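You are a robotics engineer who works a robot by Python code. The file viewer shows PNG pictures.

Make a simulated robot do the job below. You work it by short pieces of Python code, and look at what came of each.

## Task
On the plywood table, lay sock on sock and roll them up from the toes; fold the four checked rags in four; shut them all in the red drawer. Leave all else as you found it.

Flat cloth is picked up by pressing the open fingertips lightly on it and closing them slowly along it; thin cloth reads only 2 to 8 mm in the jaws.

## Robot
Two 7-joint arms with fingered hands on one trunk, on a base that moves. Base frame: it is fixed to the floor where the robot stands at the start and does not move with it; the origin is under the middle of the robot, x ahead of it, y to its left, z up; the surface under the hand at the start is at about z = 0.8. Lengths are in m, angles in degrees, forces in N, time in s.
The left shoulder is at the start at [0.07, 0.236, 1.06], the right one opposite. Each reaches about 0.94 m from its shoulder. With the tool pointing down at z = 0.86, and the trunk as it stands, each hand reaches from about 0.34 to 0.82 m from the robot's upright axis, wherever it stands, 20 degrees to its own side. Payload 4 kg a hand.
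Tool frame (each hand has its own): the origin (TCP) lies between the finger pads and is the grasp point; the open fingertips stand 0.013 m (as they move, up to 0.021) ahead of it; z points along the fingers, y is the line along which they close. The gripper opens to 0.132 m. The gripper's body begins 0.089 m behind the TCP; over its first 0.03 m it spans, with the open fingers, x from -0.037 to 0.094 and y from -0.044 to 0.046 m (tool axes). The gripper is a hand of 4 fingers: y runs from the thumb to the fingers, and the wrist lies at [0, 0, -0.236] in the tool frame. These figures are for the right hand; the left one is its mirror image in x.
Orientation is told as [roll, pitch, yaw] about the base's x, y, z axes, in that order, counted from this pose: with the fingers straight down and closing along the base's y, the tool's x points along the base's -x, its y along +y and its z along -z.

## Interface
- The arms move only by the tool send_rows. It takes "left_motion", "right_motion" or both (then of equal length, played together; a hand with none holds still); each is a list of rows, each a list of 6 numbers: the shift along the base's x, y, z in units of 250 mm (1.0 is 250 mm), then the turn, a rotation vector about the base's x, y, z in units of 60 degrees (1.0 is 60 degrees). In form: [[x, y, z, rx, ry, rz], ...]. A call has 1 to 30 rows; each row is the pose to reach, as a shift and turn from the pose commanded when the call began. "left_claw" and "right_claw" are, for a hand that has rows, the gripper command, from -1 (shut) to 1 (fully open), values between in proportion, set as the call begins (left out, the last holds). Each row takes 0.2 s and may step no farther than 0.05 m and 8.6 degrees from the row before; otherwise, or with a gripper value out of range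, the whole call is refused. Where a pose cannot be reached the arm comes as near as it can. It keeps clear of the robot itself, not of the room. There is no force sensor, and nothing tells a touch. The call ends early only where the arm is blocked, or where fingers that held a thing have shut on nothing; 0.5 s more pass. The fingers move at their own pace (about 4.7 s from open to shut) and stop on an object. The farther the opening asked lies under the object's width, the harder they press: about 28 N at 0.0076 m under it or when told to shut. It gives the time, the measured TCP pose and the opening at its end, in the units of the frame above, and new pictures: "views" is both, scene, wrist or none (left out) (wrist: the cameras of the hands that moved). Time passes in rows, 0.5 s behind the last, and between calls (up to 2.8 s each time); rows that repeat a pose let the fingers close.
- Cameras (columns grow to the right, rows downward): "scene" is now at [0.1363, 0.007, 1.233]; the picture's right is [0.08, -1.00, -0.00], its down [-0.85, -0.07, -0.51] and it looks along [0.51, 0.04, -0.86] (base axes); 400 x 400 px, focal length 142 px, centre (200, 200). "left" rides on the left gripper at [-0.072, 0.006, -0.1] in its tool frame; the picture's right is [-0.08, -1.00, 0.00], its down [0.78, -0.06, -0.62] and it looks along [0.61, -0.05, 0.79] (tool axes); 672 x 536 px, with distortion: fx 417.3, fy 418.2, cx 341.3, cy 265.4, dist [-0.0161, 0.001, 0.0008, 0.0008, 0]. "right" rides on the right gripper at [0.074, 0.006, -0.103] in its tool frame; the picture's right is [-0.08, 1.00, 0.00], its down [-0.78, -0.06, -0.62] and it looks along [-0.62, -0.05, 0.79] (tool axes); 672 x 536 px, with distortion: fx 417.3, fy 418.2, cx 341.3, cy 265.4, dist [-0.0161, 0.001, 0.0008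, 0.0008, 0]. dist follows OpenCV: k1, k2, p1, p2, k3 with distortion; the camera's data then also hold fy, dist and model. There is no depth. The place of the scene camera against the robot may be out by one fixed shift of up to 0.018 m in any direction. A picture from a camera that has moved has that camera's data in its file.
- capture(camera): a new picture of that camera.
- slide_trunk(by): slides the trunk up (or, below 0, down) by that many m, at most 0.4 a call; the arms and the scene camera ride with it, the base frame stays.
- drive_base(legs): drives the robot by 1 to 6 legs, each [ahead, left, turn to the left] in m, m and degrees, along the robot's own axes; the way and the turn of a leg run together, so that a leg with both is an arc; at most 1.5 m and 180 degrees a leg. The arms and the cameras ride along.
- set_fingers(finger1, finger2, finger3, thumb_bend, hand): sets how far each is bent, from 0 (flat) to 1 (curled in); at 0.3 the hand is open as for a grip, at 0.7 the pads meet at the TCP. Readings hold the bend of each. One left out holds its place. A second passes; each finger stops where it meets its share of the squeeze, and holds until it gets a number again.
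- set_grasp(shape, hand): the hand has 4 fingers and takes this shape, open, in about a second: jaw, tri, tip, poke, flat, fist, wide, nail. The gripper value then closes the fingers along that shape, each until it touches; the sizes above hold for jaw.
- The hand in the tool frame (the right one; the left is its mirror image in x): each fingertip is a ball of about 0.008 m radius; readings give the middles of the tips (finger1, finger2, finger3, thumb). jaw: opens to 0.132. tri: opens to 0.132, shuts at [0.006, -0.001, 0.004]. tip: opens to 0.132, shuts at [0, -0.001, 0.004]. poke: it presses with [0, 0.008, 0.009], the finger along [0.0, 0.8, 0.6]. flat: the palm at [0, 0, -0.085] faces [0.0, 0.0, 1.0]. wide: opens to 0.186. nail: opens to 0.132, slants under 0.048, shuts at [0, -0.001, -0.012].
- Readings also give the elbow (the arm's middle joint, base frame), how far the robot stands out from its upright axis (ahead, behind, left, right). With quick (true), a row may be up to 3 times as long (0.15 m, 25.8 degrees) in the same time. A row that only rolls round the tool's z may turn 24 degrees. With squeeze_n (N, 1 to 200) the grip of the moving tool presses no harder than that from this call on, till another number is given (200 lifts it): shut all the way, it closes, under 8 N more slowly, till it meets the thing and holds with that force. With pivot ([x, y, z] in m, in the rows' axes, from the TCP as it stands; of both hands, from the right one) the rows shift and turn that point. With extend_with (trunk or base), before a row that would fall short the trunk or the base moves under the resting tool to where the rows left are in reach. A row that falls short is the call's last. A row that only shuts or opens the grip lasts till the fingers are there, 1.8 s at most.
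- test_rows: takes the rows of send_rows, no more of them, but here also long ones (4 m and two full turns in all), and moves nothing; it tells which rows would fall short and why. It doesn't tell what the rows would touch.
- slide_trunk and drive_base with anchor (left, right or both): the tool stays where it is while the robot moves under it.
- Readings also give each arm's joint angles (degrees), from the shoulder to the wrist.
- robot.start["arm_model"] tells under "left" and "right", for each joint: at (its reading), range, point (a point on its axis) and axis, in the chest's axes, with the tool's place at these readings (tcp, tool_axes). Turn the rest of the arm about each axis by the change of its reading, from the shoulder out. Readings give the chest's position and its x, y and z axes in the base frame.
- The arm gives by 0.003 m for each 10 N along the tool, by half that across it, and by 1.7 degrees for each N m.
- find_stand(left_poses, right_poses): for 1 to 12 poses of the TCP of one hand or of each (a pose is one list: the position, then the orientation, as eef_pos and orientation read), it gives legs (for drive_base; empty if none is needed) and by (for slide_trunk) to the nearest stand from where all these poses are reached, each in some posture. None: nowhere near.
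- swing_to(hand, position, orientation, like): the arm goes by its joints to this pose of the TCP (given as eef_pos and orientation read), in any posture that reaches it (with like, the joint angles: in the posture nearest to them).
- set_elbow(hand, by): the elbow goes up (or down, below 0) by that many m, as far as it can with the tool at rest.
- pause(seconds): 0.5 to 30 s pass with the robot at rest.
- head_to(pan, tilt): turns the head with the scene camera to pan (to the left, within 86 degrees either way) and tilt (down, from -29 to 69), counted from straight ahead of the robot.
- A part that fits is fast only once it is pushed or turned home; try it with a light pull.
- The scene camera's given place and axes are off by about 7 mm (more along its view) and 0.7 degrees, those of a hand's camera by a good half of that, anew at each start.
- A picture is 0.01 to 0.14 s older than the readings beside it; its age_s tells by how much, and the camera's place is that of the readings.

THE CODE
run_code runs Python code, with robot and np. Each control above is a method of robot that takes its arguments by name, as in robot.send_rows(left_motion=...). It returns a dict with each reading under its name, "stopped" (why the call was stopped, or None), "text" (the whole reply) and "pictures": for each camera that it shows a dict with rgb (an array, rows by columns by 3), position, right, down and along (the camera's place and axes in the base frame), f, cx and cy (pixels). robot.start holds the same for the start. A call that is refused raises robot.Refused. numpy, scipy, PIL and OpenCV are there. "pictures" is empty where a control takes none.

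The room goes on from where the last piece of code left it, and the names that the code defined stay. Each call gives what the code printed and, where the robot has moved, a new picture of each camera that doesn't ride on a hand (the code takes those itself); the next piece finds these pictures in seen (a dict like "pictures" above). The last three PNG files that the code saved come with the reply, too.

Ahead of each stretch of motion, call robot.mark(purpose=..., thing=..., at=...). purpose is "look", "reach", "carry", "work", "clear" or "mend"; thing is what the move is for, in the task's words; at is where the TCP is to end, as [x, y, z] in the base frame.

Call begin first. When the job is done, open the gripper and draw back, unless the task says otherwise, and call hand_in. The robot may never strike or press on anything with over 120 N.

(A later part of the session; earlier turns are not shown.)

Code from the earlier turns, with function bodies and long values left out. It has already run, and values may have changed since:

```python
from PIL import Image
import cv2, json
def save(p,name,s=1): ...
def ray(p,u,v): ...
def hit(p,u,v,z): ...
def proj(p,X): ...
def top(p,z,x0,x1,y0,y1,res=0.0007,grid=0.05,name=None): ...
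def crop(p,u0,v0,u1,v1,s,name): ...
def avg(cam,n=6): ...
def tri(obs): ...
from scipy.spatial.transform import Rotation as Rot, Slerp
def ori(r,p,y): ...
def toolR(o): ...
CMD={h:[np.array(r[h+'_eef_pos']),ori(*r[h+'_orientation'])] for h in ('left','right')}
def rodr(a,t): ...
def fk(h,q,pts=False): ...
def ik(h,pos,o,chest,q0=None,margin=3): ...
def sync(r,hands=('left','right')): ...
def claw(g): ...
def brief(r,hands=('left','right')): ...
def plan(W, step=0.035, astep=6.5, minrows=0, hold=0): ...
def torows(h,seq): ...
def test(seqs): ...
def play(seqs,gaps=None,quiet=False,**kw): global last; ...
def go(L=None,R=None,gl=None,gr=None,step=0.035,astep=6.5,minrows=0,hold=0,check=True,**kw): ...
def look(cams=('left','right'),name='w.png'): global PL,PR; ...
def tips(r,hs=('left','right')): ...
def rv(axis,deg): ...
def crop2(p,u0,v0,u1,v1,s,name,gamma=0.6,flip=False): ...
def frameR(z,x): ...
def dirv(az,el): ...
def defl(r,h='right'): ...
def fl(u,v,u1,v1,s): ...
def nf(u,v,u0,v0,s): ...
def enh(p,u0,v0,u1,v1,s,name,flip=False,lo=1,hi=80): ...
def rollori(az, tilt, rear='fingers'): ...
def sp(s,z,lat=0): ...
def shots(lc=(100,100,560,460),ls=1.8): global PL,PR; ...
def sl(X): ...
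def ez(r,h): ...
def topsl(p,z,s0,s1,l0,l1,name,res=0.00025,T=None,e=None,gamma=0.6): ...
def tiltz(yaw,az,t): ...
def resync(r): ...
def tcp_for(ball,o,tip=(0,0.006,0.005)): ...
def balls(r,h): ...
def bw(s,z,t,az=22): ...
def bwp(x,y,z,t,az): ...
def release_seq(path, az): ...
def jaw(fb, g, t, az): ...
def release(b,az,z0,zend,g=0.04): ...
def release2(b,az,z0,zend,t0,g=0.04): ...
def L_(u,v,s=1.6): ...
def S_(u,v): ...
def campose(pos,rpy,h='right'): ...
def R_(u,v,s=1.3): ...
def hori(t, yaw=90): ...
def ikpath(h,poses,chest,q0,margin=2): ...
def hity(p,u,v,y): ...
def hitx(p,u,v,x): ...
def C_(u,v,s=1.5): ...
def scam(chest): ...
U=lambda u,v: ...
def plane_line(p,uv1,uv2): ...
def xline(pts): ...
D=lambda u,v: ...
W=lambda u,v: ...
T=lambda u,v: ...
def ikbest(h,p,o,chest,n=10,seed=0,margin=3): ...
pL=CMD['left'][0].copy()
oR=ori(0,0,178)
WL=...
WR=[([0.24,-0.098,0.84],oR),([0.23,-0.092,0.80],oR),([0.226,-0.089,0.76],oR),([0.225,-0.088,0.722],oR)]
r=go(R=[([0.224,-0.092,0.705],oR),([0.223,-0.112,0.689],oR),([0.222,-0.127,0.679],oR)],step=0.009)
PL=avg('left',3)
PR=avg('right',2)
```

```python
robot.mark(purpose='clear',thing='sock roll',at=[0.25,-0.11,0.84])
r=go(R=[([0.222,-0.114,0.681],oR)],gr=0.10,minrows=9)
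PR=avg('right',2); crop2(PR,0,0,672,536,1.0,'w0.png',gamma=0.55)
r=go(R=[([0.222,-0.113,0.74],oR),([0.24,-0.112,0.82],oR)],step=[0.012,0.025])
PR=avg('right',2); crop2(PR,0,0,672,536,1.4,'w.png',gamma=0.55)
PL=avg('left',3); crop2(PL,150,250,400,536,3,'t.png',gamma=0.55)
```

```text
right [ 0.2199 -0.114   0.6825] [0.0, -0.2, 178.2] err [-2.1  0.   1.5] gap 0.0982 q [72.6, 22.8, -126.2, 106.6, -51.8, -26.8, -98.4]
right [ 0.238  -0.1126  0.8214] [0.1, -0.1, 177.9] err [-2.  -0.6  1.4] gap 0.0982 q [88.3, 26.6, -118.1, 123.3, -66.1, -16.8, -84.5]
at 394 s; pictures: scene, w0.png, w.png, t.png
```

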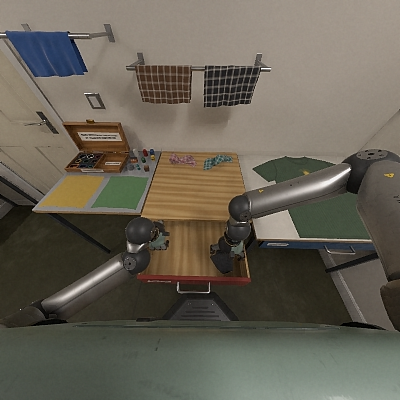

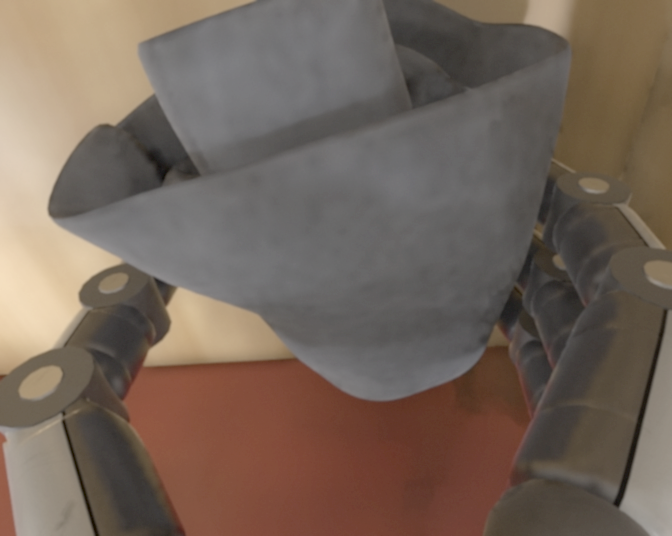

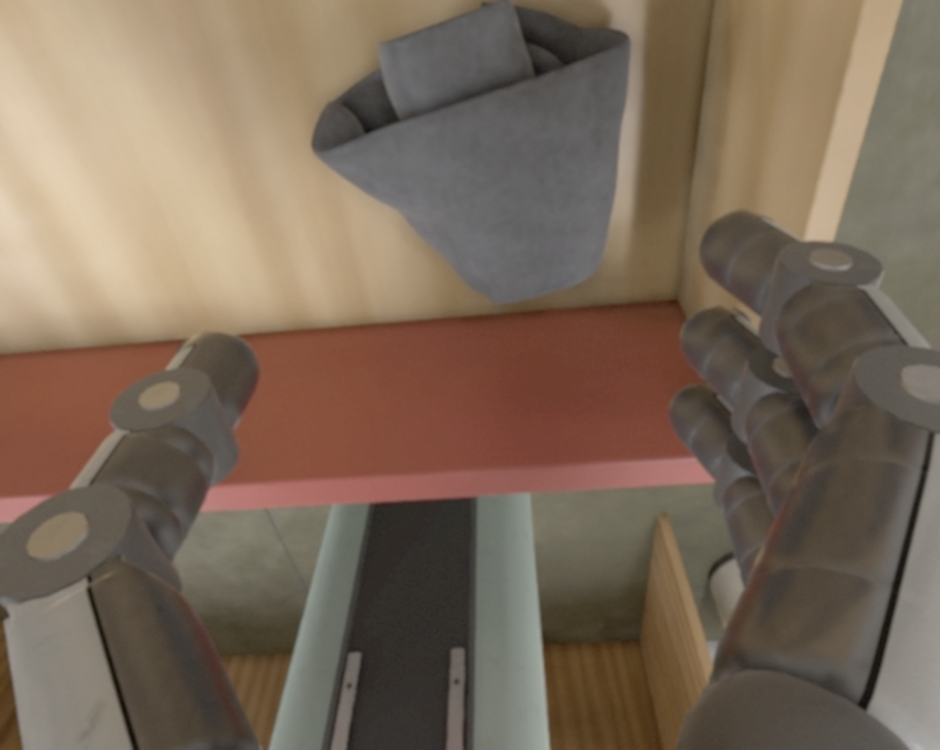

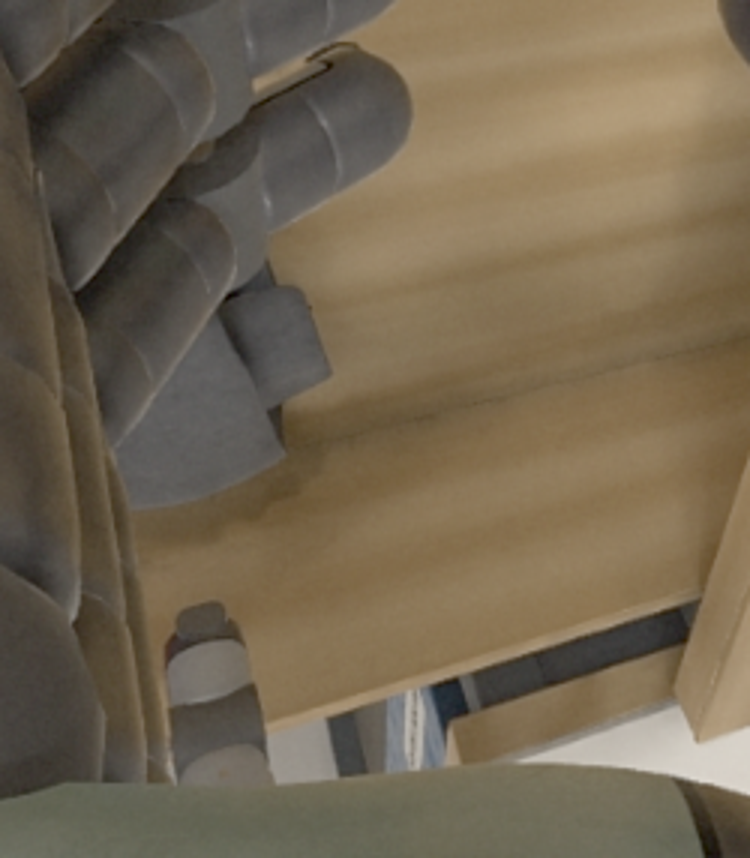

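```python
def vtest(WL,WR,shift=(0,0,0),step=0.035,astep=7.5):
    sh=np.array(shift,float); W={}
    if WL: W['left']=[(None if p is None else np.array(p)-sh,o) for p,o in WL]
    if WR: W['right']=[(None if p is None else np.array(p)-sh,o) for p,o in WR]
    s=plan(W,step,astep); t=test(s)
    return len(next(iter(s.values()))),t[:700]
def slerp(a,b,f): return Slerp([0,1],Rot.concatenate([a,b]))(f)
for dz in (0,-0.12):
  for a in (30,40):
    sh=np.array([0.22,0,dz]); o=hori(90+a)
    WL=[(np.array([0.42,0.22,0.95])+sh,hori(55)),([0.75,0.27,1.12],hori(100)),([0.80,0.27,1.16],o),([0.85,0.27,1.22],o)]
    WR=[(np.array([0.40,-0.08,0.92])+sh,hori(30,130)),([0.75,0.04,1.12],hori(95,95)),([0.80,0.06,1.16],o),([0.85,0.06,1.22],o)]
    print(dz,a,vtest(WL,WR,sh))
```

```text
0 30 (23, "right hand would fall short: row 15, 16, 17, 18, 19, 20, 21, 22, 23 (row 15: the arm would meet the robot's body; short by 0.012 m and 3.0 degrees; another posture of the arm reaches the last pose; with extend_with the robot looks for a place from which the rows are in reach)")
0 40 (25, "right hand would fall short: row 16, 17, 18, 19, 20, 21, 22, 23, 24, 25 (row 16: the arm would meet the robot's body; short by 0.022 m and 6.0 degrees; another posture of the arm reaches the last pose; with extend_with the robot looks for a place from which the rows are in reach)")
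-0.12 30 (24, "right hand would fall short: row 17, 18, 19, 20, 21, 22, 23, 24 (row 17: the arm would meet the robot's body; short by 0.01 m and 2.0 degrees; another posture of the arm reaches the last pose; with extend_with the robot looks for a place from which the rows are in reach)")
-0.12 40 (25, "right hand would fall short: row 17, 18, 19, 20, 21, 22, 23, 24, 25 (row 17: the arm would meet the robot's body; short by 0.016 m and 4.0 degrees; another posture of the arm reaches the last pose; with extend_with the robot looks for a place from which the rows are in reach)")
at 394 s; pictures: scene
```

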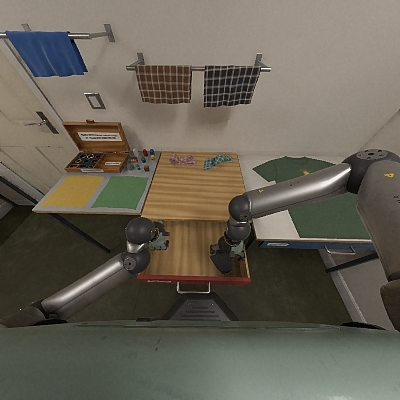

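```python
for dz in (0,-0.12):
  for a in (30,40):
   for yi in (0,12):
    sh=np.array([0.21,0.165,dz]); oL=rv([0,0,1],-yi)*hori(90+a); oR_=rv([0,0,1],yi)*hori(90+a)
    WL=[(np.array([0.42,0.17,0.95])+sh,hori(55)),([0.75,0.28,1.12],hori(100)),([0.80,0.28,1.16],oL),([0.85,0.27,1.22],oL)]
    WR=[(np.array([0.40,-0.13,0.92])+sh,hori(30,130)),([0.75,0.04,1.12],hori(95,95)),([0.80,0.05,1.16],oR_),([0.85,0.06,1.22],oR_)]
    print(dz,a,yi,vtest(WL,WR,sh))
```

```text
0 30 0 (23, 'every row is in reach')
0 30 12 (24, 'right hand would fall short: row 24 (row 24: joint 3, 5 at its end (1 is at the shoulder); short by 0.021 m and 0.0 degrees; another posture of the arm reaches the last pose; with extend_with the robot looks for a place from which the rows are in reach)')
0 40 0 (25, 'right hand would fall short: row 22, 23 (row 22: joint 3, 6 at its end (1 is at the shoulder); short by 0.005 m and 3.0 degrees; another posture of the arm reaches the last pose; with extend_with the robot looks for a place from which the rows are in reach)')
0 40 12 (25, 'right hand would fall short: row 22, 23, 24 (row 22: joint 3, 6 at its end (1 is at the shoulder); short by 0.013 m and 8.0 degrees; another posture of the arm reaches the last pose; with extend_with the robot looks for a place from which the rows are in reach)')
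-0.12 30 0 (24, 'every row is in reach')
-0.12 30 12 (24, 'left hand would fall short: row 23, 24 (row 23: joint 3, 5 at its end (1 is at the shoulder); short by 0.016 m and 0.0 degrees; another posture of the arm reaches the last pose; with extend_with the robot looks for a place from which the rows are in reach)\nright hand would fall short: row 23, 24 (row 23: joint 3, 5 at its end (1 is at the shoulder); short by 0.013 m and 1.0 degrees; another posture of the arm reaches the last pose; with extend_with the robot looks for a place from which the rows are in reach)')
-0.12 40 0 (25, 'every row is in reach')
-0.12 40 12 (25, 'left hand would fall short: row 25 (row 25: joint 3, 5 at its end (1 is at the shoulder); short by 0.012 m and 0.0 degrees; another posture of the arm reaches the last pose; with extend_with the robot looks for a place from which the rows are in reach)\nright hand would fall short: row 25 (row 25: joint 3, 5 at its end (1 is at the shoulder); short by 0.012 m and 0.0 degrees; another posture of the arm reaches the last pose; with extend_with the robot looks for a place from which the rows are in reach)')
at 394 s; pictures: scene
```

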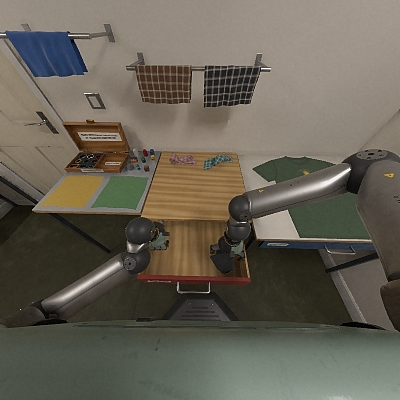

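```python
def laypath(az,xn,xf,y0,tend,Lf=0.258,z0=0.80):
    e=dirv(az,0); out={}
    prof=[(0,Lf+0.01,0),(-0.07,Lf-0.055,0),(-0.15,0.125,0),(-0.12,0.11,tend*0.3),(-0.05,0.07,tend*0.7),(-0.012,0.028,tend)]
    for nm,x in (('near',xn),('far',xf)):
        out[nm]=[(np.array([x,y0,z0+h])+e*s,rollori(az,t)) for s,h,t in prof]
    return out
def pairs(c,ang,half,o_t):
    # pair centre c, rotation ang about z from side by side; returns left,right poses
    Rz=rv([0,0,1],ang); d=Rz.apply([0,half,0]); o=Rz*hori(o_t)
    return (np.array(c)+d,o),(np.array(c)-d,o)
def fullpath(az,bx,by,dz,y0,tend,a=35):
    sh=np.array([0.21,0.165,-0.12]); o=hori(90+a)
    WL=[(np.array([0.42,0.17,0.95]),hori(55))]+[(np.array(p)-sh,q) for p,q in [([0.75,0.28,1.12],hori(100)),([0.85,0.27,1.22],o),([0.68,0.27,1.17],hori(80))]]
    WR=[(np.array([0.40,-0.13,0.92]),hori(30,130))]+[(np.array(p)-sh,q) for p,q in [([0.75,0.04,1.12],hori(95,95)),([0.85,0.06,1.22],o),([0.68,0.06,1.17],hori(80))]]
    sh2=np.array([bx+0.118,by,dz])
    l,r_=pairs(np.array([0.52,y0,1.10])-sh2,az*0.45,0.105,35); WL.append(l); WR.append(r_)
    lp=laypath(az,0.405,0.615,y0,tend)
    nr,fr=[[(p-sh2,q) for p,q in lp[k]] for k in ('near','far')]
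    if az>0: WL+=nr; WR+=fr
    else: WL+=fr; WR+=nr
    s=plan({'left':WL,'right':WR},0.035,7.5)
    return s
for az in (90,-90):
  for bx,dz in ((0.0,-0.12),(0.0,0.0),(0.04,-0.05)):
    for y0 in (0.0,0.06):
        s=fullpath(az,bx,0.0,dz,y0*np.sign(az),20)
        print(az,bx,dz,y0,test(s)[:420].replace('\n',' | '))
```

```text
90 0.0 -0.12 0.0 left hand would fall short: row 17, 18, 19, 20, 21, 22, 23, 24, 25, 26, 27, 28, 29, 30 (row 17: joint 6 at its end (1 is at the shoulder); short by 0.039 m and 14.0 degrees; another posture of the arm reaches the last pose; with extend_with the robot looks for a place from which the rows are in reach) | right hand would fall short: row 17, 18, 19, 20, 21, 22, 23, 24, 25, 26, 27, 28, 29, 30 (row 17: the arm would meet t
90 0.0 -0.12 0.06 left hand would fall short: row 17, 18, 19, 20, 21, 22, 23, 24, 25, 26, 27, 28, 29, 30 (row 17: joint 6 at its end (1 is at the shoulder); short by 0.04 m and 14.0 degrees; another posture of the arm reaches the last pose; with extend_with the robot looks for a place from which the rows are in reach) | right hand would fall short: row 17, 18, 19, 20, 21, 22, 23, 24, 25, 26, 27, 28, 29, 30 (row 17: the arm would meet th
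90 0.0 0.0 0.0 left hand would fall short: row 17, 18, 19, 20, 21, 22, 23, 24, 25, 26, 27, 28, 29, 30 (row 17: joint 6 at its end (1 is at the shoulder); short by 0.054 m and 13.0 degrees; another posture of the arm reaches the last pose; with extend_with the robot looks for a place from which the rows are in reach) | right hand would fall short: row 17, 18, 19, 20, 21, 22, 23, 24, 25, 26, 27, 28, 29, 30 (row 17: the arm would meet t
90 0.0 0.0 0.06 left hand would fall short: row 17, 18, 19, 20, 21, 22, 23, 24, 25, 26, 27, 28, 29, 30 (row 17: joint 6 at its end (1 is at the shoulder); short by 0.053 m and 12.0 degrees; another posture of the arm reaches the last pose; with extend_with the robot looks for a place from which the rows are in reach) | right hand would fall short: row 17, 18, 19, 20, 21, 22, 23, 24, 25, 26, 27, 28, 29, 30 (row 17: the arm would meet t
90 0.04 -0.05 0.0 left hand would fall short: row 17, 18, 19, 20, 21, 22, 23, 24, 25, 26, 27, 28, 29, 30 (row 17: joint 6 at its end (1 is at the shoulder); short by 0.059 m and 14.0 degrees; another posture of the arm reaches the last pose; with extend_with the robot looks for a place from which the rows are in reach) | right hand would fall short: row 17, 18, 19, 20, 21, 22, 23, 24, 25, 26, 27, 28, 29, 30 (row 17: the arm would meet t
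90 0.04 -0.05 0.06 left hand would fall short: row 17, 18, 19, 20, 21, 22, 23, 24, 25, 26, 27, 28, 29, 30 (row 17: joint 6 at its end (1 is at the shoulder); short by 0.058 m and 14.0 degrees; another posture of the arm reaches the last pose; with extend_with the robot looks for a place from which the rows are in reach) | right hand would fall short: row 17, 18, 19, 20, 21, 22, 23, 24, 25, 26, 27, 28, 29, 30 (row 17: the arm would meet t
-90 0.0 -0.12 0.0 left hand would fall short: row 17, 18, 19, 20, 21, 22, 23, 24, 25, 26, 27, 28, 29, 30 (row 17: the arm would meet the robot's body; short by 0.004 m and 3.0 degrees; another posture of the arm reaches the last pose; with extend_with the robot looks for a place from which the rows are in reach) | right hand would fall short: row 26 (row 26: the arm would meet the other arm; short by 0.072 m and 0.0 degrees; another pos
-90 0.0 -0.12 0.06 left hand would fall short: row 18, 19, 20, 21, 22, 23, 24, 25, 26, 27, 28, 29, 30 (row 18: the arm would meet the robot's body; short by 0.033 m and 16.0 degrees; no clear posture reaches the last pose from here; it does with the base 0.0 m ahead and -0.1 to the left and the trunk moved by 0.15; it does with the tool turned by [0.0, -14.0, -5.0] degrees about the base axes; with extend_with the robot looks for a pla
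-90 0.0 0.0 0.0 left hand would fall short: row 17, 18, 19, 20, 21, 22, 23, 24, 25, 26, 27, 28, 29, 30 (row 17: the arm would meet the robot's body; short by 0.008 m and 2.0 degrees; another posture of the arm reaches the last pose; with extend_with the robot looks for a place from which the rows are in reach) | right hand would fall short: row 26, 27 (row 26: the arm would meet the other arm; short by 0.059 m and 0.0 degrees; another
-90 0.0 0.0 0.06 left hand would fall short: row 18, 19, 20, 21, 22, 23, 24, 25, 26, 27, 28, 29, 30 (row 18: the arm would meet the robot's body; short by 0.063 m and 14.0 degrees; no clear posture reaches the last pose from here; it does with the base 0.0 m ahead and -0.1 to the left; it does with the tool turned by [-15.0, 0.0, 0.0] degrees about the base axes; with extend_with the robot looks for a place from which the rows are in
-90 0.04 -0.05 0.0 left hand would fall short: row 17, 18, 19, 20, 21, 22, 23, 24, 25, 26, 27, 28, 29, 30 (row 17: the arm would meet the robot's body; short by 0.007 m and 2.0 degrees; another posture of the arm reaches the last pose; with extend_with the robot looks for a place from which the rows are in reach) | right hand would fall short: row 26 (row 26: the arm would meet the other arm; short by 0.072 m and 0.0 degrees; another pos
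-90 0.04 -0.05 0.06 left hand would fall short: row 18, 19, 20, 21, 22, 23, 24, 25, 26, 27, 28, 29, 30 (row 18: the arm would meet the robot's body; short by 0.05 m and 15.0 degrees; no clear posture reaches the last pose from here; it does with the base 0.0 m ahead and -0.1 to the left; it does with the tool turned by [-15.0, 0.0, 0.0] degrees about the base axes; with extend_with the robot looks for a place from which the rows are in
at 394 s; pictures: scene
```

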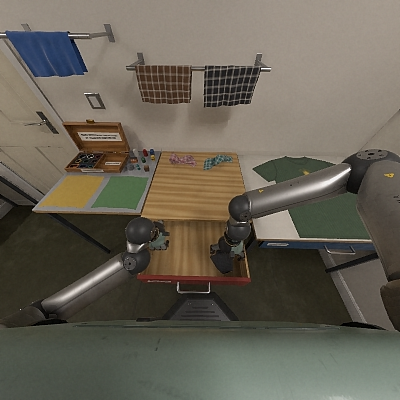

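```python
def fullpath2(bx,dz,a=35,t=55):
    sh=np.array([0.21,0.165,-0.12]); o=hori(90+a)
    WL=[(np.array([0.42,0.15,0.96]),hori(55))]+[(np.array(p)-sh,q) for p,q in [([0.77,0.27,1.13],hori(115)),([0.85,0.27,1.22],o),([0.70,0.27,1.19],hori(85))]]
    WR=[(np.array([0.40,-0.12,0.93]),hori(30,130))]+[(np.array(p)-sh,q) for p,q in [([0.77,0.06,1.13],hori(115)),([0.85,0.06,1.22],o),([0.70,0.06,1.19],hori(85))]]
    sh2=np.array([bx+0.118,0,dz])
    for x,z,tt in [(0.42,1.08,t),(0.55,0.925,t),(0.50,0.90,t),(0.43,0.822,t)]:
        WL.append((np.array([x,0.105,z])-sh2,hori(tt))); WR.append((np.array([x,-0.105,z])-sh2,hori(tt)))
    return WL,WR
for bx in (-0.2,-0.24):
    for t in (45,60):
        WL,WR=fullpath2(bx,-0.12,t=t)
        s=plan({'left':WL,'right':WR},0.035,7.5)
        print(bx,t,test(s)[:420].replace('\n',' | '))
        WL.append((WL[-1][0]+[0.02,0.1,0.06],None)); WR.append(([0.47-bx-0.118,-0.09,0.82+0.12+0.03],hori(20,120)))
        WL.append((None,None)); WR.append(([0.47-bx-0.118,-0.09,0.82+0.12],ori(0,0,180)))
        WL.append((None,None)); WR.append(([0.45-bx-0.118,-0.04,0.82+0.12],ori(0,0,90)))
        s=plan({'left':WL,'right':WR},0.035,7.5)
        print('    +twist',test(s)[:420].replace('\n',' | '))
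```

```text
-0.2 45 left hand would fall short: row 23 (row 23: joint 6 at its end (1 is at the shoulder); short by 0.011 m and 4.0 degrees; another posture of the arm reaches the last pose; with extend_with the robot looks for a place from which the rows are in reach) | right hand would fall short: row 23 (row 23: joint 6 at its end (1 is at the shoulder); short by 0.011 m and 4.0 degrees; another posture of the arm reaches the last pose
    +twist left hand would fall short: row 15 (row 15: joint 6 at its end (1 is at the shoulder); short by 0.024 m and 7.0 degrees; another posture of the arm reaches the last pose; with extend_with the robot looks for a place from which the rows are in reach) | right hand would fall short: row 15, 22, 23, 24, 25, 26, 27, 28, 29 (row 15: joint 6 at its end (1 is at the shoulder); short by 0.024 m and 7.0 degrees; another posture 
-0.2 60 every row is in reach
    +twist right hand would fall short: row 22, 23, 24, 25, 26, 27, 28, 29 (row 22: the arm would meet the robot's body; short by 0.001 m and 7.0 degrees; another posture of the arm reaches the last pose; with extend_with the robot looks for a place from which the rows are in reach)
-0.24 45 every row is in reach
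    +twist right hand would fall short: row 25, 26 (row 25: joint 7 at its end (1 is at the shoulder); short by 0.003 m and 8.0 degrees; another posture of the arm reaches the last pose; with extend_with the robot looks for a place from which the rows are in reach)
-0.24 60 every row is in reach
    +twist right hand would fall short: row 25, 26 (row 25: joint 7 at its end (1 is at the shoulder); short by 0.002 m and 7.0 degrees; another posture of the arm reaches the last pose; with extend_with the robot looks for a place from which the rows are in reach)
at 394 s; pictures: scene
```

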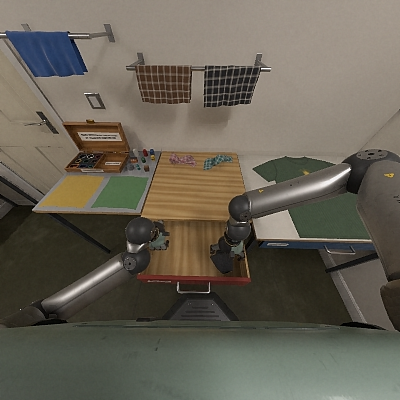

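```python
sh=np.array([0.21,0.165,-0.12])
robot.mark(purpose='reach',thing='brown checked rag: lower corners',at=[0.77,0.06,1.13])
WL=[(np.array([0.42,0.15,0.96]),hori(55)),(np.array([0.765,0.27,1.13])-sh,hori(120))]
WR=[(np.array([0.27,-0.11,0.86]),hori(5,165)),(np.array([0.40,-0.12,0.95]),hori(35,125)),(np.array([0.765,0.06,1.13])-sh,hori(120))]
WL=[(np.array([0.31,0.165,0.88]),hori(27))]+WL
r=go(L=WL,R=WR,gl=0.034,gr=0.034,step=0.04,astep=7.8)
r=robot.slide_trunk(by=-0.12); last=r
for h in CMD: CMD[h][0]=CMD[h][0]+[0,0,-0.12]
brief(r); print(r['left_elbow'],r['right_elbow'],r['chest position'])
PL1=avg('left',2);PR1=avg('right',2)
Image.fromarray(np.hstack([np.rot90(PL1['rgb'],1),np.rot90(PR1['rgb'],-1)])).save('w.png')
```

```text
left [0.5537 0.1046 1.2514] [-120.2, 0.0, 89.9] err [-1.3 -0.4  1.4] gap 0.0338 q [117.0, 14.2, -139.1, 112.9, -39.9, -110.6, -3.2]
right [ 0.5533 -0.1051  1.2507] [-119.8, 0.0, 90.0] err [-1.7 -0.1  0.7] gap 0.0346 q [116.7, 14.7, -138.3, 113.2, -40.8, -110.4, -3.2]
left [0.5534 0.105  1.1324] [-120.2, 0.0, 89.9] err [-1.6 -0.   2.4] gap 0.0338 q [117.0, 14.3, -139.0, 112.9, -40.2, -110.5, -3.0]
right [ 0.5534 -0.1055  1.1315] [-119.8, 0.0, 90.0] err [-1.6 -0.5  1.5] gap 0.0346 q [116.8, 14.7, -138.4, 113.0, -41.0, -110.2, -2.9]
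[0.2689, 0.3013, 1.2889] [0.269, -0.303, 1.288] [-0.1117, -0.0, 1.1549]
at 401 s; pictures: scene, w.png
```

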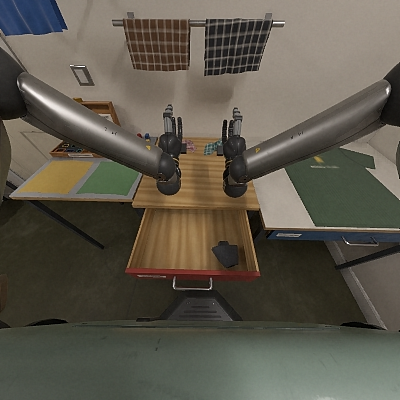

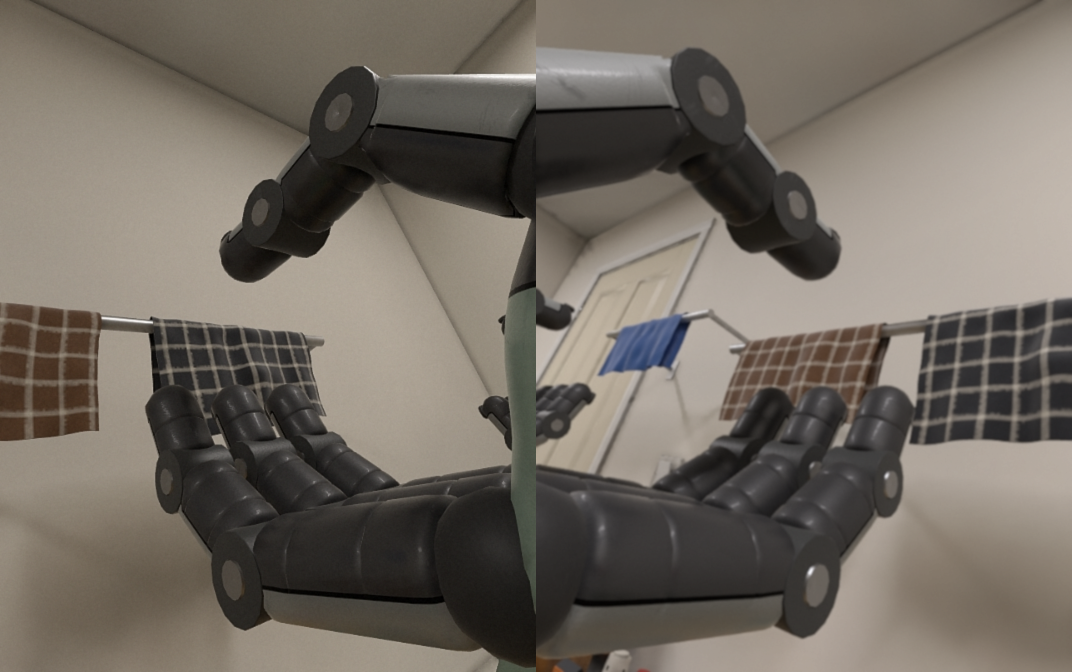

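```python
def RL(u,v,s=1): # rot90(+1) picture -> original pixel
    return (671-(v/s),u/s)
def RR(u,v,s=1): # rot90(-1)
    return (v/s,535-(u/s))
print('dark top left',tri([(PL1,*RL(153,320)),(PR1,*RR(927-536,317))]))
print('brown top right',tri([(PL1,*RL(100,313)),(PR1,*RR(884-536,323))]))
ps=avg('scene',6); PS1=ps
crop2(ps,100,0,300,90,5,'s.png',gamma=0.7)
print(ps['position'])
for x in (0.85,0.86): print(hitx(PL1,*RL(99,430),x),hitx(PR1,*RR(911-536,441),x),hitx(PR1,*RR(720-536,420),x))
```

```text
dark top left (array([ 0.8302, -0.0067,  1.3223]), [array([5.1, 0.7]), array([ 5.2, -0.4])])
brown top right (array([0.835 , 0.0485, 1.3259]), [array([4.1, 0.5]), array([ 3.6, -0.3])])
[0.0303 0.     1.3382]
[0.85       0.05561402 1.20290651] [8.50000000e-01 1.00192833e-03 1.19489586e+00] [0.85       0.29550876 1.2047962 ]
[0.86       0.05239334 1.20621194] [0.86       0.00571582 1.1980201 ] [0.86       0.30788412 1.208178  ]
at 401 s; pictures: s.png
```

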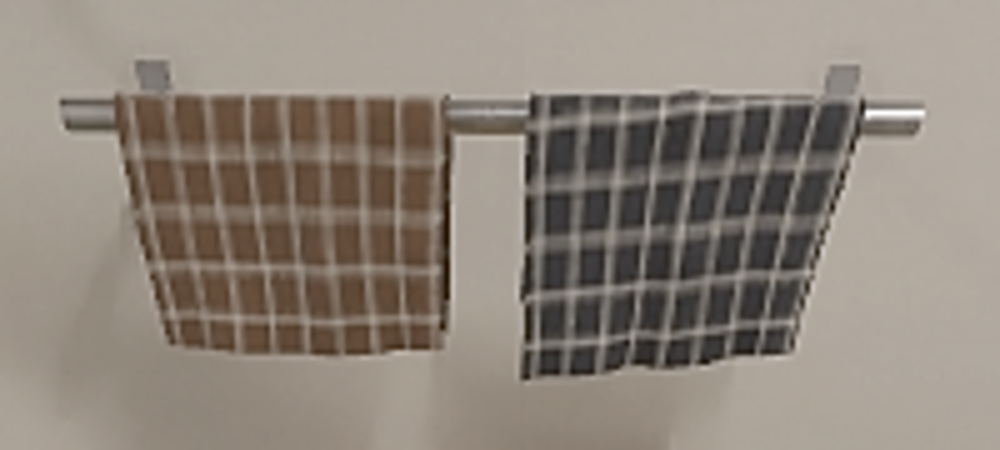

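```python
robot.mark(purpose='reach',thing='brown checked rag: lower corners',at=[0.755,0.06,1.13])
r=robot.drive_base(legs=[[0.20,0.165,0]]); last=r
resync(r); brief(r); print(r['robot x, y, heading'],r['chest position'],r['stopped'])
def both(name='w.png',n=3,gamma=0.6):
    global PL,PR
    PL=avg('left',n);PR=avg('right',n)
    a=np.hstack([np.rot90(PL['rgb'],1),np.rot90(PR['rgb'],-1)])
    Image.fromarray((255*(a/255.)**gamma).astype(np.uint8)).save(name)
both()
ps=avg('scene',6); PS2=ps; save(ps,'s.png',2.2)
```

```text
left [0.748  0.2684 1.1314] [-120.2, 0.0, 89.8] err [-1.5  0.   1.2] gap 0.0338 q [116.9, 14.3, -139.0, 112.8, -40.2, -110.5, -3.0]
right [0.7472 0.0582 1.1314] [-119.8, -0.1, 89.9] err [-1.5  0.   1.2] gap 0.0346 q [116.7, 14.7, -138.2, 113.0, -40.9, -110.3, -3.0]
[0.077, 0.1646, -0.0] [0.0827, 0.1645, 1.1549] None
at 403 s; pictures: scene, w.png, s.png
```

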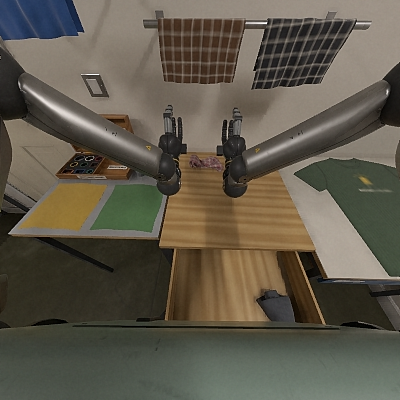

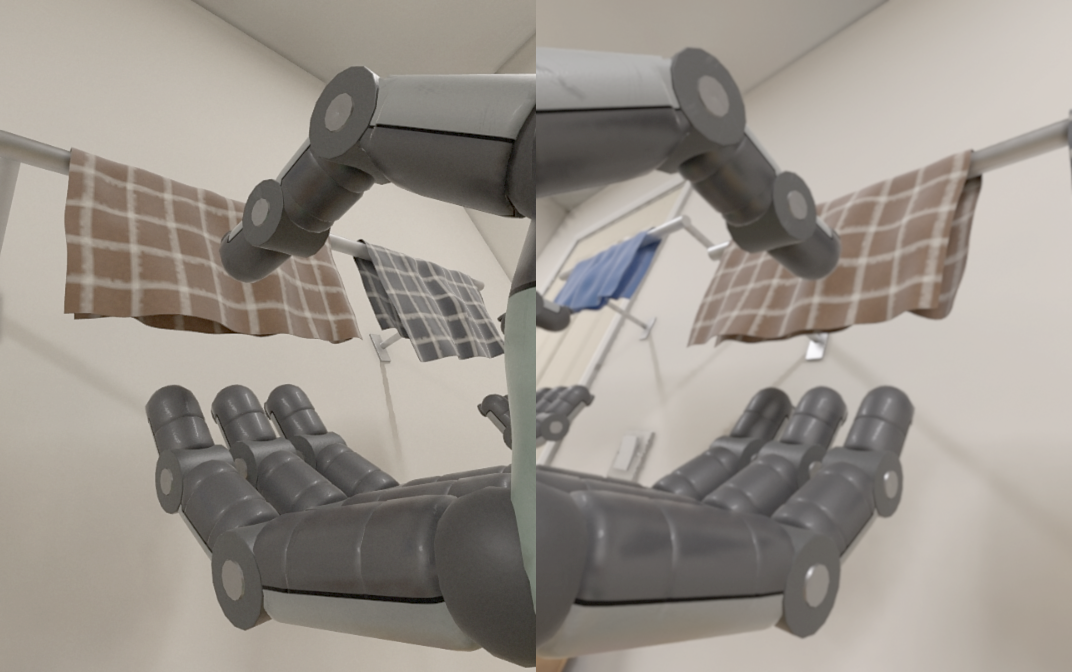

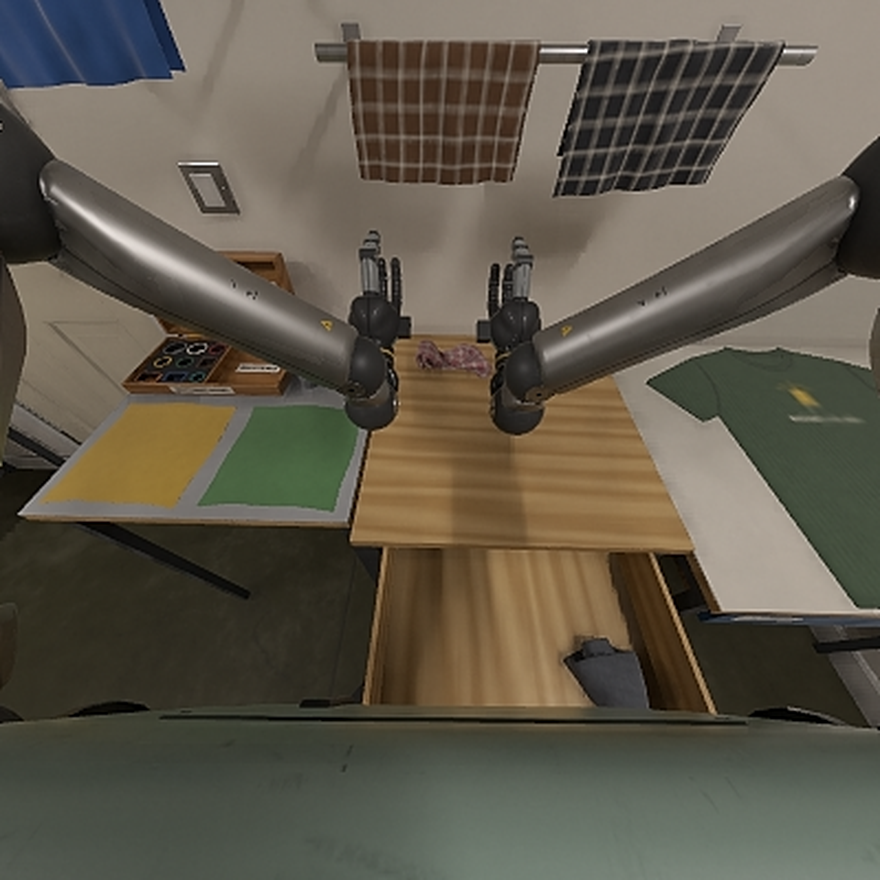

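```python
def zoomrot(p,side,u0,v0,u1,v1,s,name=None,gamma=0.7):
    a=np.rot90(p['rgb'],1 if side=='L' else -1)[v0:v1,u0:u1]
    a=cv2.resize(np.ascontiguousarray(a),None,fx=s,fy=s,interpolation=cv2.INTER_CUBIC)
    a=(255*(a/255.)**gamma).astype(np.uint8)
    if name: Image.fromarray(a).save(name)
    return a
zoomrot(PL,'L',40,130,400,370,3,'t.png'); zoomrot(PR,'R',120,130,480,370,3,'w.png')
ZL=lambda u,v:RL(40+(u+.5)/3-.5,130+(v+.5)/3-.5)
ZR=lambda u,v:RR(120+(u+.5)/3-.5,130+(v+.5)/3-.5)
```

```text
at 403 s; pictures: t.png, w.png
```

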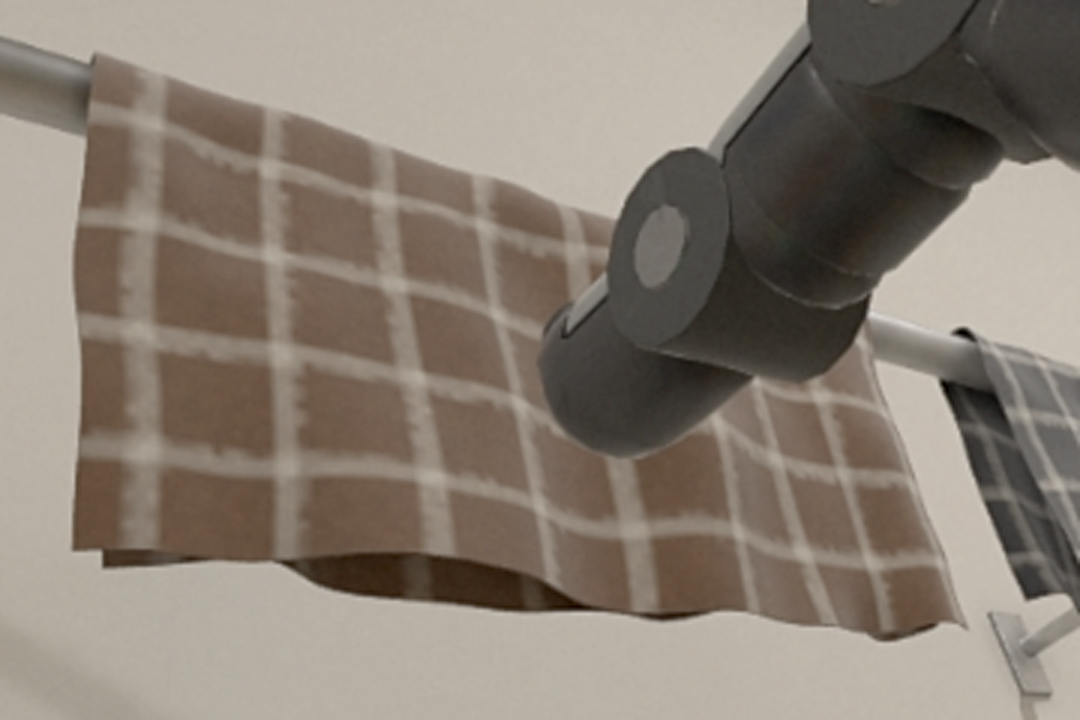

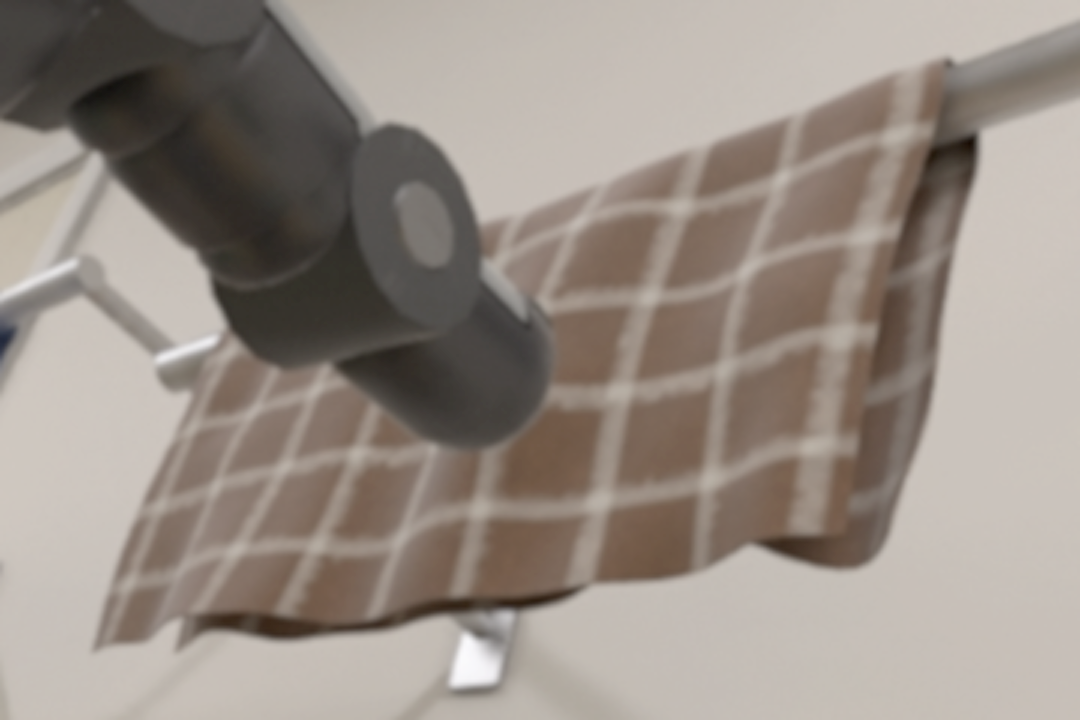

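```python
pts={'front L corner':((73,549),(95,650)),'front R corner':((967,628),(842,535)),'back L corner':((104,567),(177,651)),
'top L':((96,53),(222,335)),'x 1st line,1st col':((141,453),(123,584)),'x 1st line, 2nd col':((288,466),(185,562)),'x 1st line,3rd':((430,480),(237,550)),'x last col':((938,560),(818,447)),'x last-1':((868,558),(712,481)),'x last-2':((803,552),(602,498)),
'hem col1':((141,549),(107,644)),'hem col2':((288,558),(163,625)),'hem last-1':((885,632),(703,568))}
for k,(a,b) in pts.items(): print(k,tri([(PL,*ZL(*a)),(PR,*ZR(*b))]))
# with the same camera from the earlier stand
print('R corner, left cam twice',tri([(PL,*ZL(967,628)),(PL1,*RL(99,430))]))
print('L corner, right cam twice',tri([(PR,*ZR(95,650)),(PR1,*RR(720-536,420))]))
print(balls(last,'left'),balls(last,'right'))
for x in (0.835,0.845,0.855,0.865): print(x,hitx(PR,*ZR(880,555),x),hitx(PR,*ZR(977,140),x),hitx(PL,*ZL(104,567),x))
```

```text
front L corner (array([0.8493, 0.2926, 1.2018]), [array([6.7, 0.8]), array([ 3.7, -0.4])])
front R corner (array([0.845 , 0.066 , 1.2036]), [array([6.1, 0.9]), array([ 9.1, -0.8])])
back L corner (array([0.8691, 0.2823, 1.2116]), [array([6.1, 0.7]), array([ 3.7, -0.3])])
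top L (array([0.8416, 0.2854, 1.3171]), [array([3.5, 0.7]), array([ 2.1, -0.8])])
x 1st line,1st col (array([0.8433, 0.2822, 1.2194]), [array([7.1, 1. ]), array([ 4.2, -0.7])])
x 1st line, 2nd col (array([0.843 , 0.2556, 1.2223]), [array([8.1, 1.2]), array([ 5.4, -0.9])])
x 1st line,3rd (array([0.8385, 0.2289, 1.2201]), [array([7.1, 1.1]), array([ 5.3, -0.9])])
x last col (array([0.8415, 0.0715, 1.2225]), [array([5.8, 1.2]), array([ 8.5, -1. ])])
x last-1 (array([0.8458, 0.0956, 1.2225]), [array([5.5, 1. ]), array([ 7.3, -0.9])])
x last-2 (array([0.8449, 0.1208, 1.2214]), [array([6.5, 1.2]), array([ 7.7, -1. ])])
hem col1 (array([0.8462, 0.2827, 1.2011]), [array([6.7, 0.8]), array([ 3.9, -0.4])])
hem col2 (array([0.845 , 0.2574, 1.2031]), [array([8.4, 1.1]), array([ 5.5, -0.6])])
hem last-1 (array([0.849 , 0.0956, 1.2026]), [array([6.6, 0.9]), array([ 8.7, -0.7])])
R corner, left cam twice (array([0.8563, 0.0536, 1.205 ]), [array([-0.,  0.]), array([ 0., -0.])])
L corner, right cam twice (array([0.8461, 0.2905, 1.2035]), [array([0. , 0.1]), array([-0. , -0.1])])
[[0.7649 0.2909 1.1118]
 [0.7657 0.2675 1.1121]
 [0.7651 0.2458 1.1121]
 [0.7375 0.2686 1.1566]] [[0.7643 0.035  1.1126]
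 [0.7634 0.0583 1.1128]
 [0.7641 0.0813 1.1121]
 [0.7373 0.0587 1.1565]]
0.835 [0.835      0.05538041 1.19730271] [0.835      0.04573056 1.29566816] [0.835      0.29262385 1.18568235]
0.845 [0.845      0.05946709 1.2042983 ] [0.845      0.04926708 1.30827182] [0.845      0.28976727 1.19208976]
0.855 [0.855      0.06355377 1.21129389] [0.855      0.0528036  1.32087548] [0.855      0.28691069 1.19849718]
0.865 [0.865      0.06764045 1.21828949] [0.865      0.05634012 1.33347914] [0.865      0.2840541  1.20490459]
at 403 s; pictures: none, as the robot has not moved
```

```python
oU=hori(122)
def fingers_at(b,o,g): return (tcp_for(b,o,(0,0.008+g/2,0.005)),o)
WL=[fingers_at([0.835,0.277,1.165],oU,0.034)]; WR=[fingers_at([0.832,0.078,1.172],oU,0.034)]
print(vtest(WL+[fingers_at([0.86,0.277,1.22],oU,0.034)],WR+[fingers_at([0.86,0.078,1.225],oU,0.034)]))
PL2,PR2=PL,PR
robot.mark(purpose='reach',thing='brown checked rag: lower corners',at=list(np.round(WR[0][0],3)))
r=go(L=WL,R=WR,step=0.02)
both()
def mark_balls(p,r,h,side,rad=0.008):
    a=np.ascontiguousarray((255*(p['rgb']/255.)**0.6).astype(np.uint8)); a=cv2.resize(a,None,fx=2,fy=2,interpolation=cv2.INTER_CUBIC)
    for b in balls(r,h):
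        uv=proj(p,b); d=np.linalg.norm(b-np.array(p['position']))
        cv2.circle(a,(int(uv[0]*2+.5),int(uv[1]*2+.5)),int(2*rad/d*417),(0,255,0),1)
    return np.rot90(a,1 if side=='L' else -1)
a=mark_balls(PL,r,'left','L')[300:1000,0:700]; b=mark_balls(PR,r,'right','R')[300:1000,372:1072]
Image.fromarray(np.hstack([a,b])).save('t.png')
```

```text
(5, 'left hand would fall short: row 5 (row 5: joint 3 at its end (1 is at the shoulder); short by 0.011 m and 0.0 degrees; another posture of the arm reaches the last pose; with extend_with the robot looks for a place from which the rows are in reach)')
left [0.8165 0.2769 1.1852] [-121.8, -0.1, 90.2] err [-1.  -0.1  1.6] gap 0.0338 q [124.0, 7.4, -145.8, 101.1, -41.9, -97.2, 6.8]
right [0.8133 0.0778 1.1924] [-122.0, -0.2, 89.8] err [-1.2 -0.2  1.8] gap 0.0346 q [122.8, 6.9, -141.1, 99.9, -42.6, -97.1, 3.3]
at 405 s; pictures: scene, w.png, t.png
```

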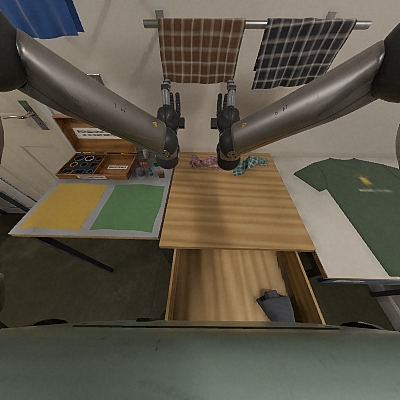

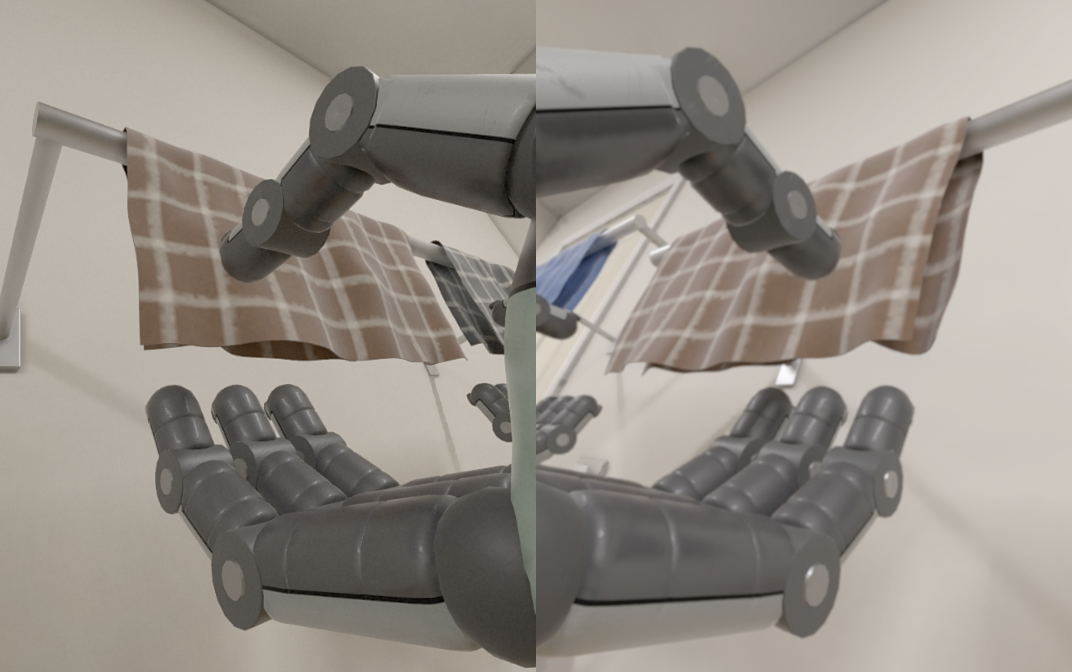

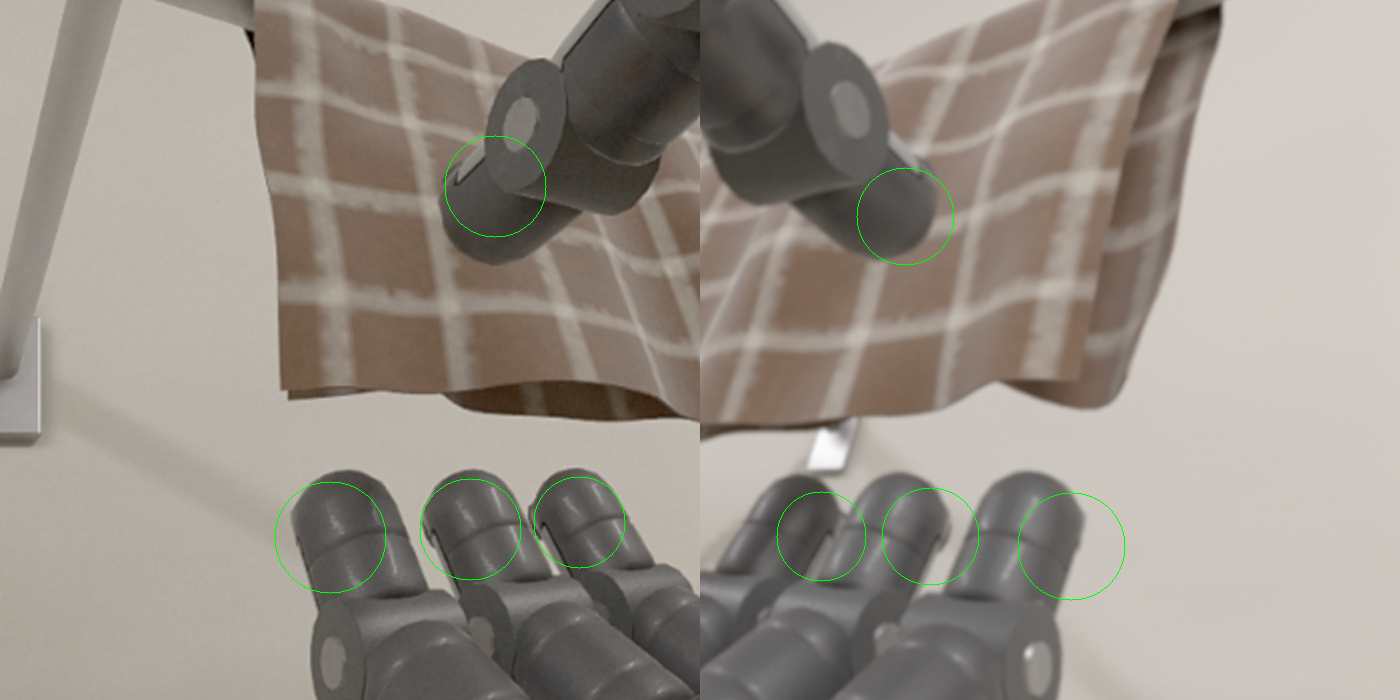

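```python
def fixR(p):
    if p.get('fixed'): return p
    q=dict(p); q['position']=np.array(p['position'])+0.0015*np.array(p['right'])-0.0045*np.array(p['down']); q['fixed']=True; return q
PRf,PR2f=fixR(PR),fixR(PR2)
TL=lambda u,v:RL((u+.5)/2-.5,(300+v+.5)/2-.5)
TR=lambda u,v:RR((372+u-700+.5)/2-.5,(300+v+.5)/2-.5)
print('L corner, left cam x2',tri([(PL,*TL(281,389)),(PL2,*ZL(73,549))]))
print('L back corner, left cam x2',tri([(PL,*TL(289,400)),(PL2,*ZL(104,567))]))
print('R corner, right cam x2',tri([(PRf,*TR(1079,380)),(PR2f,*ZR(842,535))]))
print('R back corner, right cam x2',tri([(PRf,*TR(1122,395)),(PR2f,*ZR(880,555))]))
print('L corner 2 cams',tri([(PL,*TL(281,389)),(PRf,*RR(608-536,372))]))
print('L back corner 2 cams',tri([(PL,*TL(289,400)),(PRf,*RR(642-536,375))]))
print('R corner 2 cams',tri([(PL,*RL(467,359)),(PRf,*TR(1079,380))]))
for x in (0.84,0.845,0.85,0.855): print(x,hitx(PL,*TL(281,389),x),hitx(PRf,*TR(1079,380),x),hitx(PRf,*TR(1122,395),x))
for dx in (0,0.01,0.02):
  for a in (122,118,112):
    o=hori(a)
    print(dx,a,vtest([fingers_at([0.857-dx,0.277,1.19],o,0.034),fingers_at([0.85-dx,0.277,1.218],o,0.034)],[fingers_at([0.855-dx,0.078,1.195],o,0.034),fingers_at([0.85-dx,0.078,1.225],o,0.034)])[1][:120])
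```

```text
L corner, left cam x2 (array([0.864 , 0.2893, 1.2074]), [array([0.1, 0.1]), array([-0.1, -0.1])])
L back corner, left cam x2 (array([0.8842, 0.2786, 1.2171]), [array([0.2, 0.1]), array([-0.2, -0.1])])
R corner, right cam x2 (array([0.8774, 0.077 , 1.2311]), [array([ 0.4, -0.3]), array([-0.3,  0.2])])
R back corner, right cam x2 (array([0.9124, 0.0823, 1.2491]), [array([ 0.1, -0.1]), array([-0.1,  0.1])])
L corner 2 cams (array([0.8575, 0.2915, 1.2076]), [array([10.1,  0.8]), array([ 5.2, -0.1])])
L back corner 2 cams (array([0.8761, 0.2817, 1.2157]), [array([7.3, 0.5]), array([ 4.1, -0.1])])
R corner 2 cams (array([0.8503, 0.0616, 1.2071]), [array([7. , 0.6]), array([13.5, -1. ])])
0.84 [0.84       0.3004043  1.19265944] [0.84       0.05759204 1.20602613] [0.84       0.04971913 1.20245605]
0.845 [0.845      0.29810479 1.19571125] [0.845      0.06020704 1.20941215] [0.845      0.05197375 1.20567866]
0.85 [0.85       0.29580527 1.19876306] [0.85       0.06282204 1.21279818] [0.85       0.05422836 1.20890127]
0.855 [0.855      0.29350576 1.20181487] [0.855      0.06543704 1.21618421] [0.855      0.05648297 1.21212387]
0 122 every row is in reach
0 118 left hand would fall short: row 1, 2 (row 1: joint 3 at its end (1 is at the shoulder); short by 0.004 m and 1.0 degrees
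0 112 left hand would fall short: row 1, 2, 3 (row 1: joint 3 at its end (1 is at the shoulder); short by 0.003 m and 1.0 degr
0.01 122 every row is in reach
0.01 118 every row is in reach
0.01 112 left hand would fall short: row 2 (row 2: joint 3 at its end (1 is at the shoulder); short by 0.008 m and 2.0 degrees; a
0.02 122 every row is in reach
0.02 118 every row is in reach
0.02 112 every row is in reach
at 405 s; pictures: scene
```

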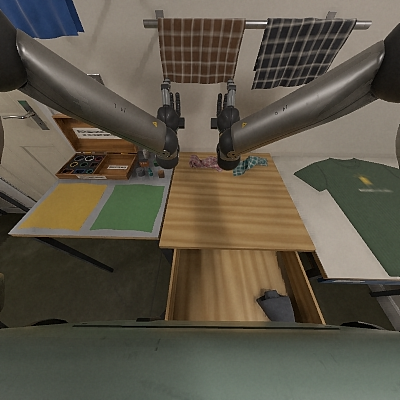

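```python
for xm in (0.862,0.87):
  for a in (122,126,130,135):
    o=hori(a)
    print(xm,a,vtest([fingers_at([xm,0.277,1.175],o,0.034),fingers_at([xm,0.277,1.2],o,0.034),fingers_at([xm-0.012,0.277,1.22],o,0.034)],[fingers_at([xm,0.078,1.185],o,0.034),fingers_at([xm,0.078,1.21],o,0.034),fingers_at([xm-0.012,0.078,1.23],o,0.034)],step=0.008)[1][:160])
```

```text
0.862 122 left hand would fall short: row 8, 9 (row 8: joint 3 at its end (1 is at the shoulder); short by 0.007 m and 0.0 degrees; another posture of the arm reaches the
0.862 126 every row is in reach
0.862 130 every row is in reach
0.862 135 every row is in reach
0.87 122 left hand would fall short: row 5, 6, 7, 8, 9, 10, 11, 12 (row 5: joint 3 at its end (1 is at the shoulder); short by 0.005 m and 0.0 degrees; another posture o
0.87 126 every row is in reach
0.87 130 every row is in reach
0.87 135 every row is in reach
at 405 s; pictures: scene
```

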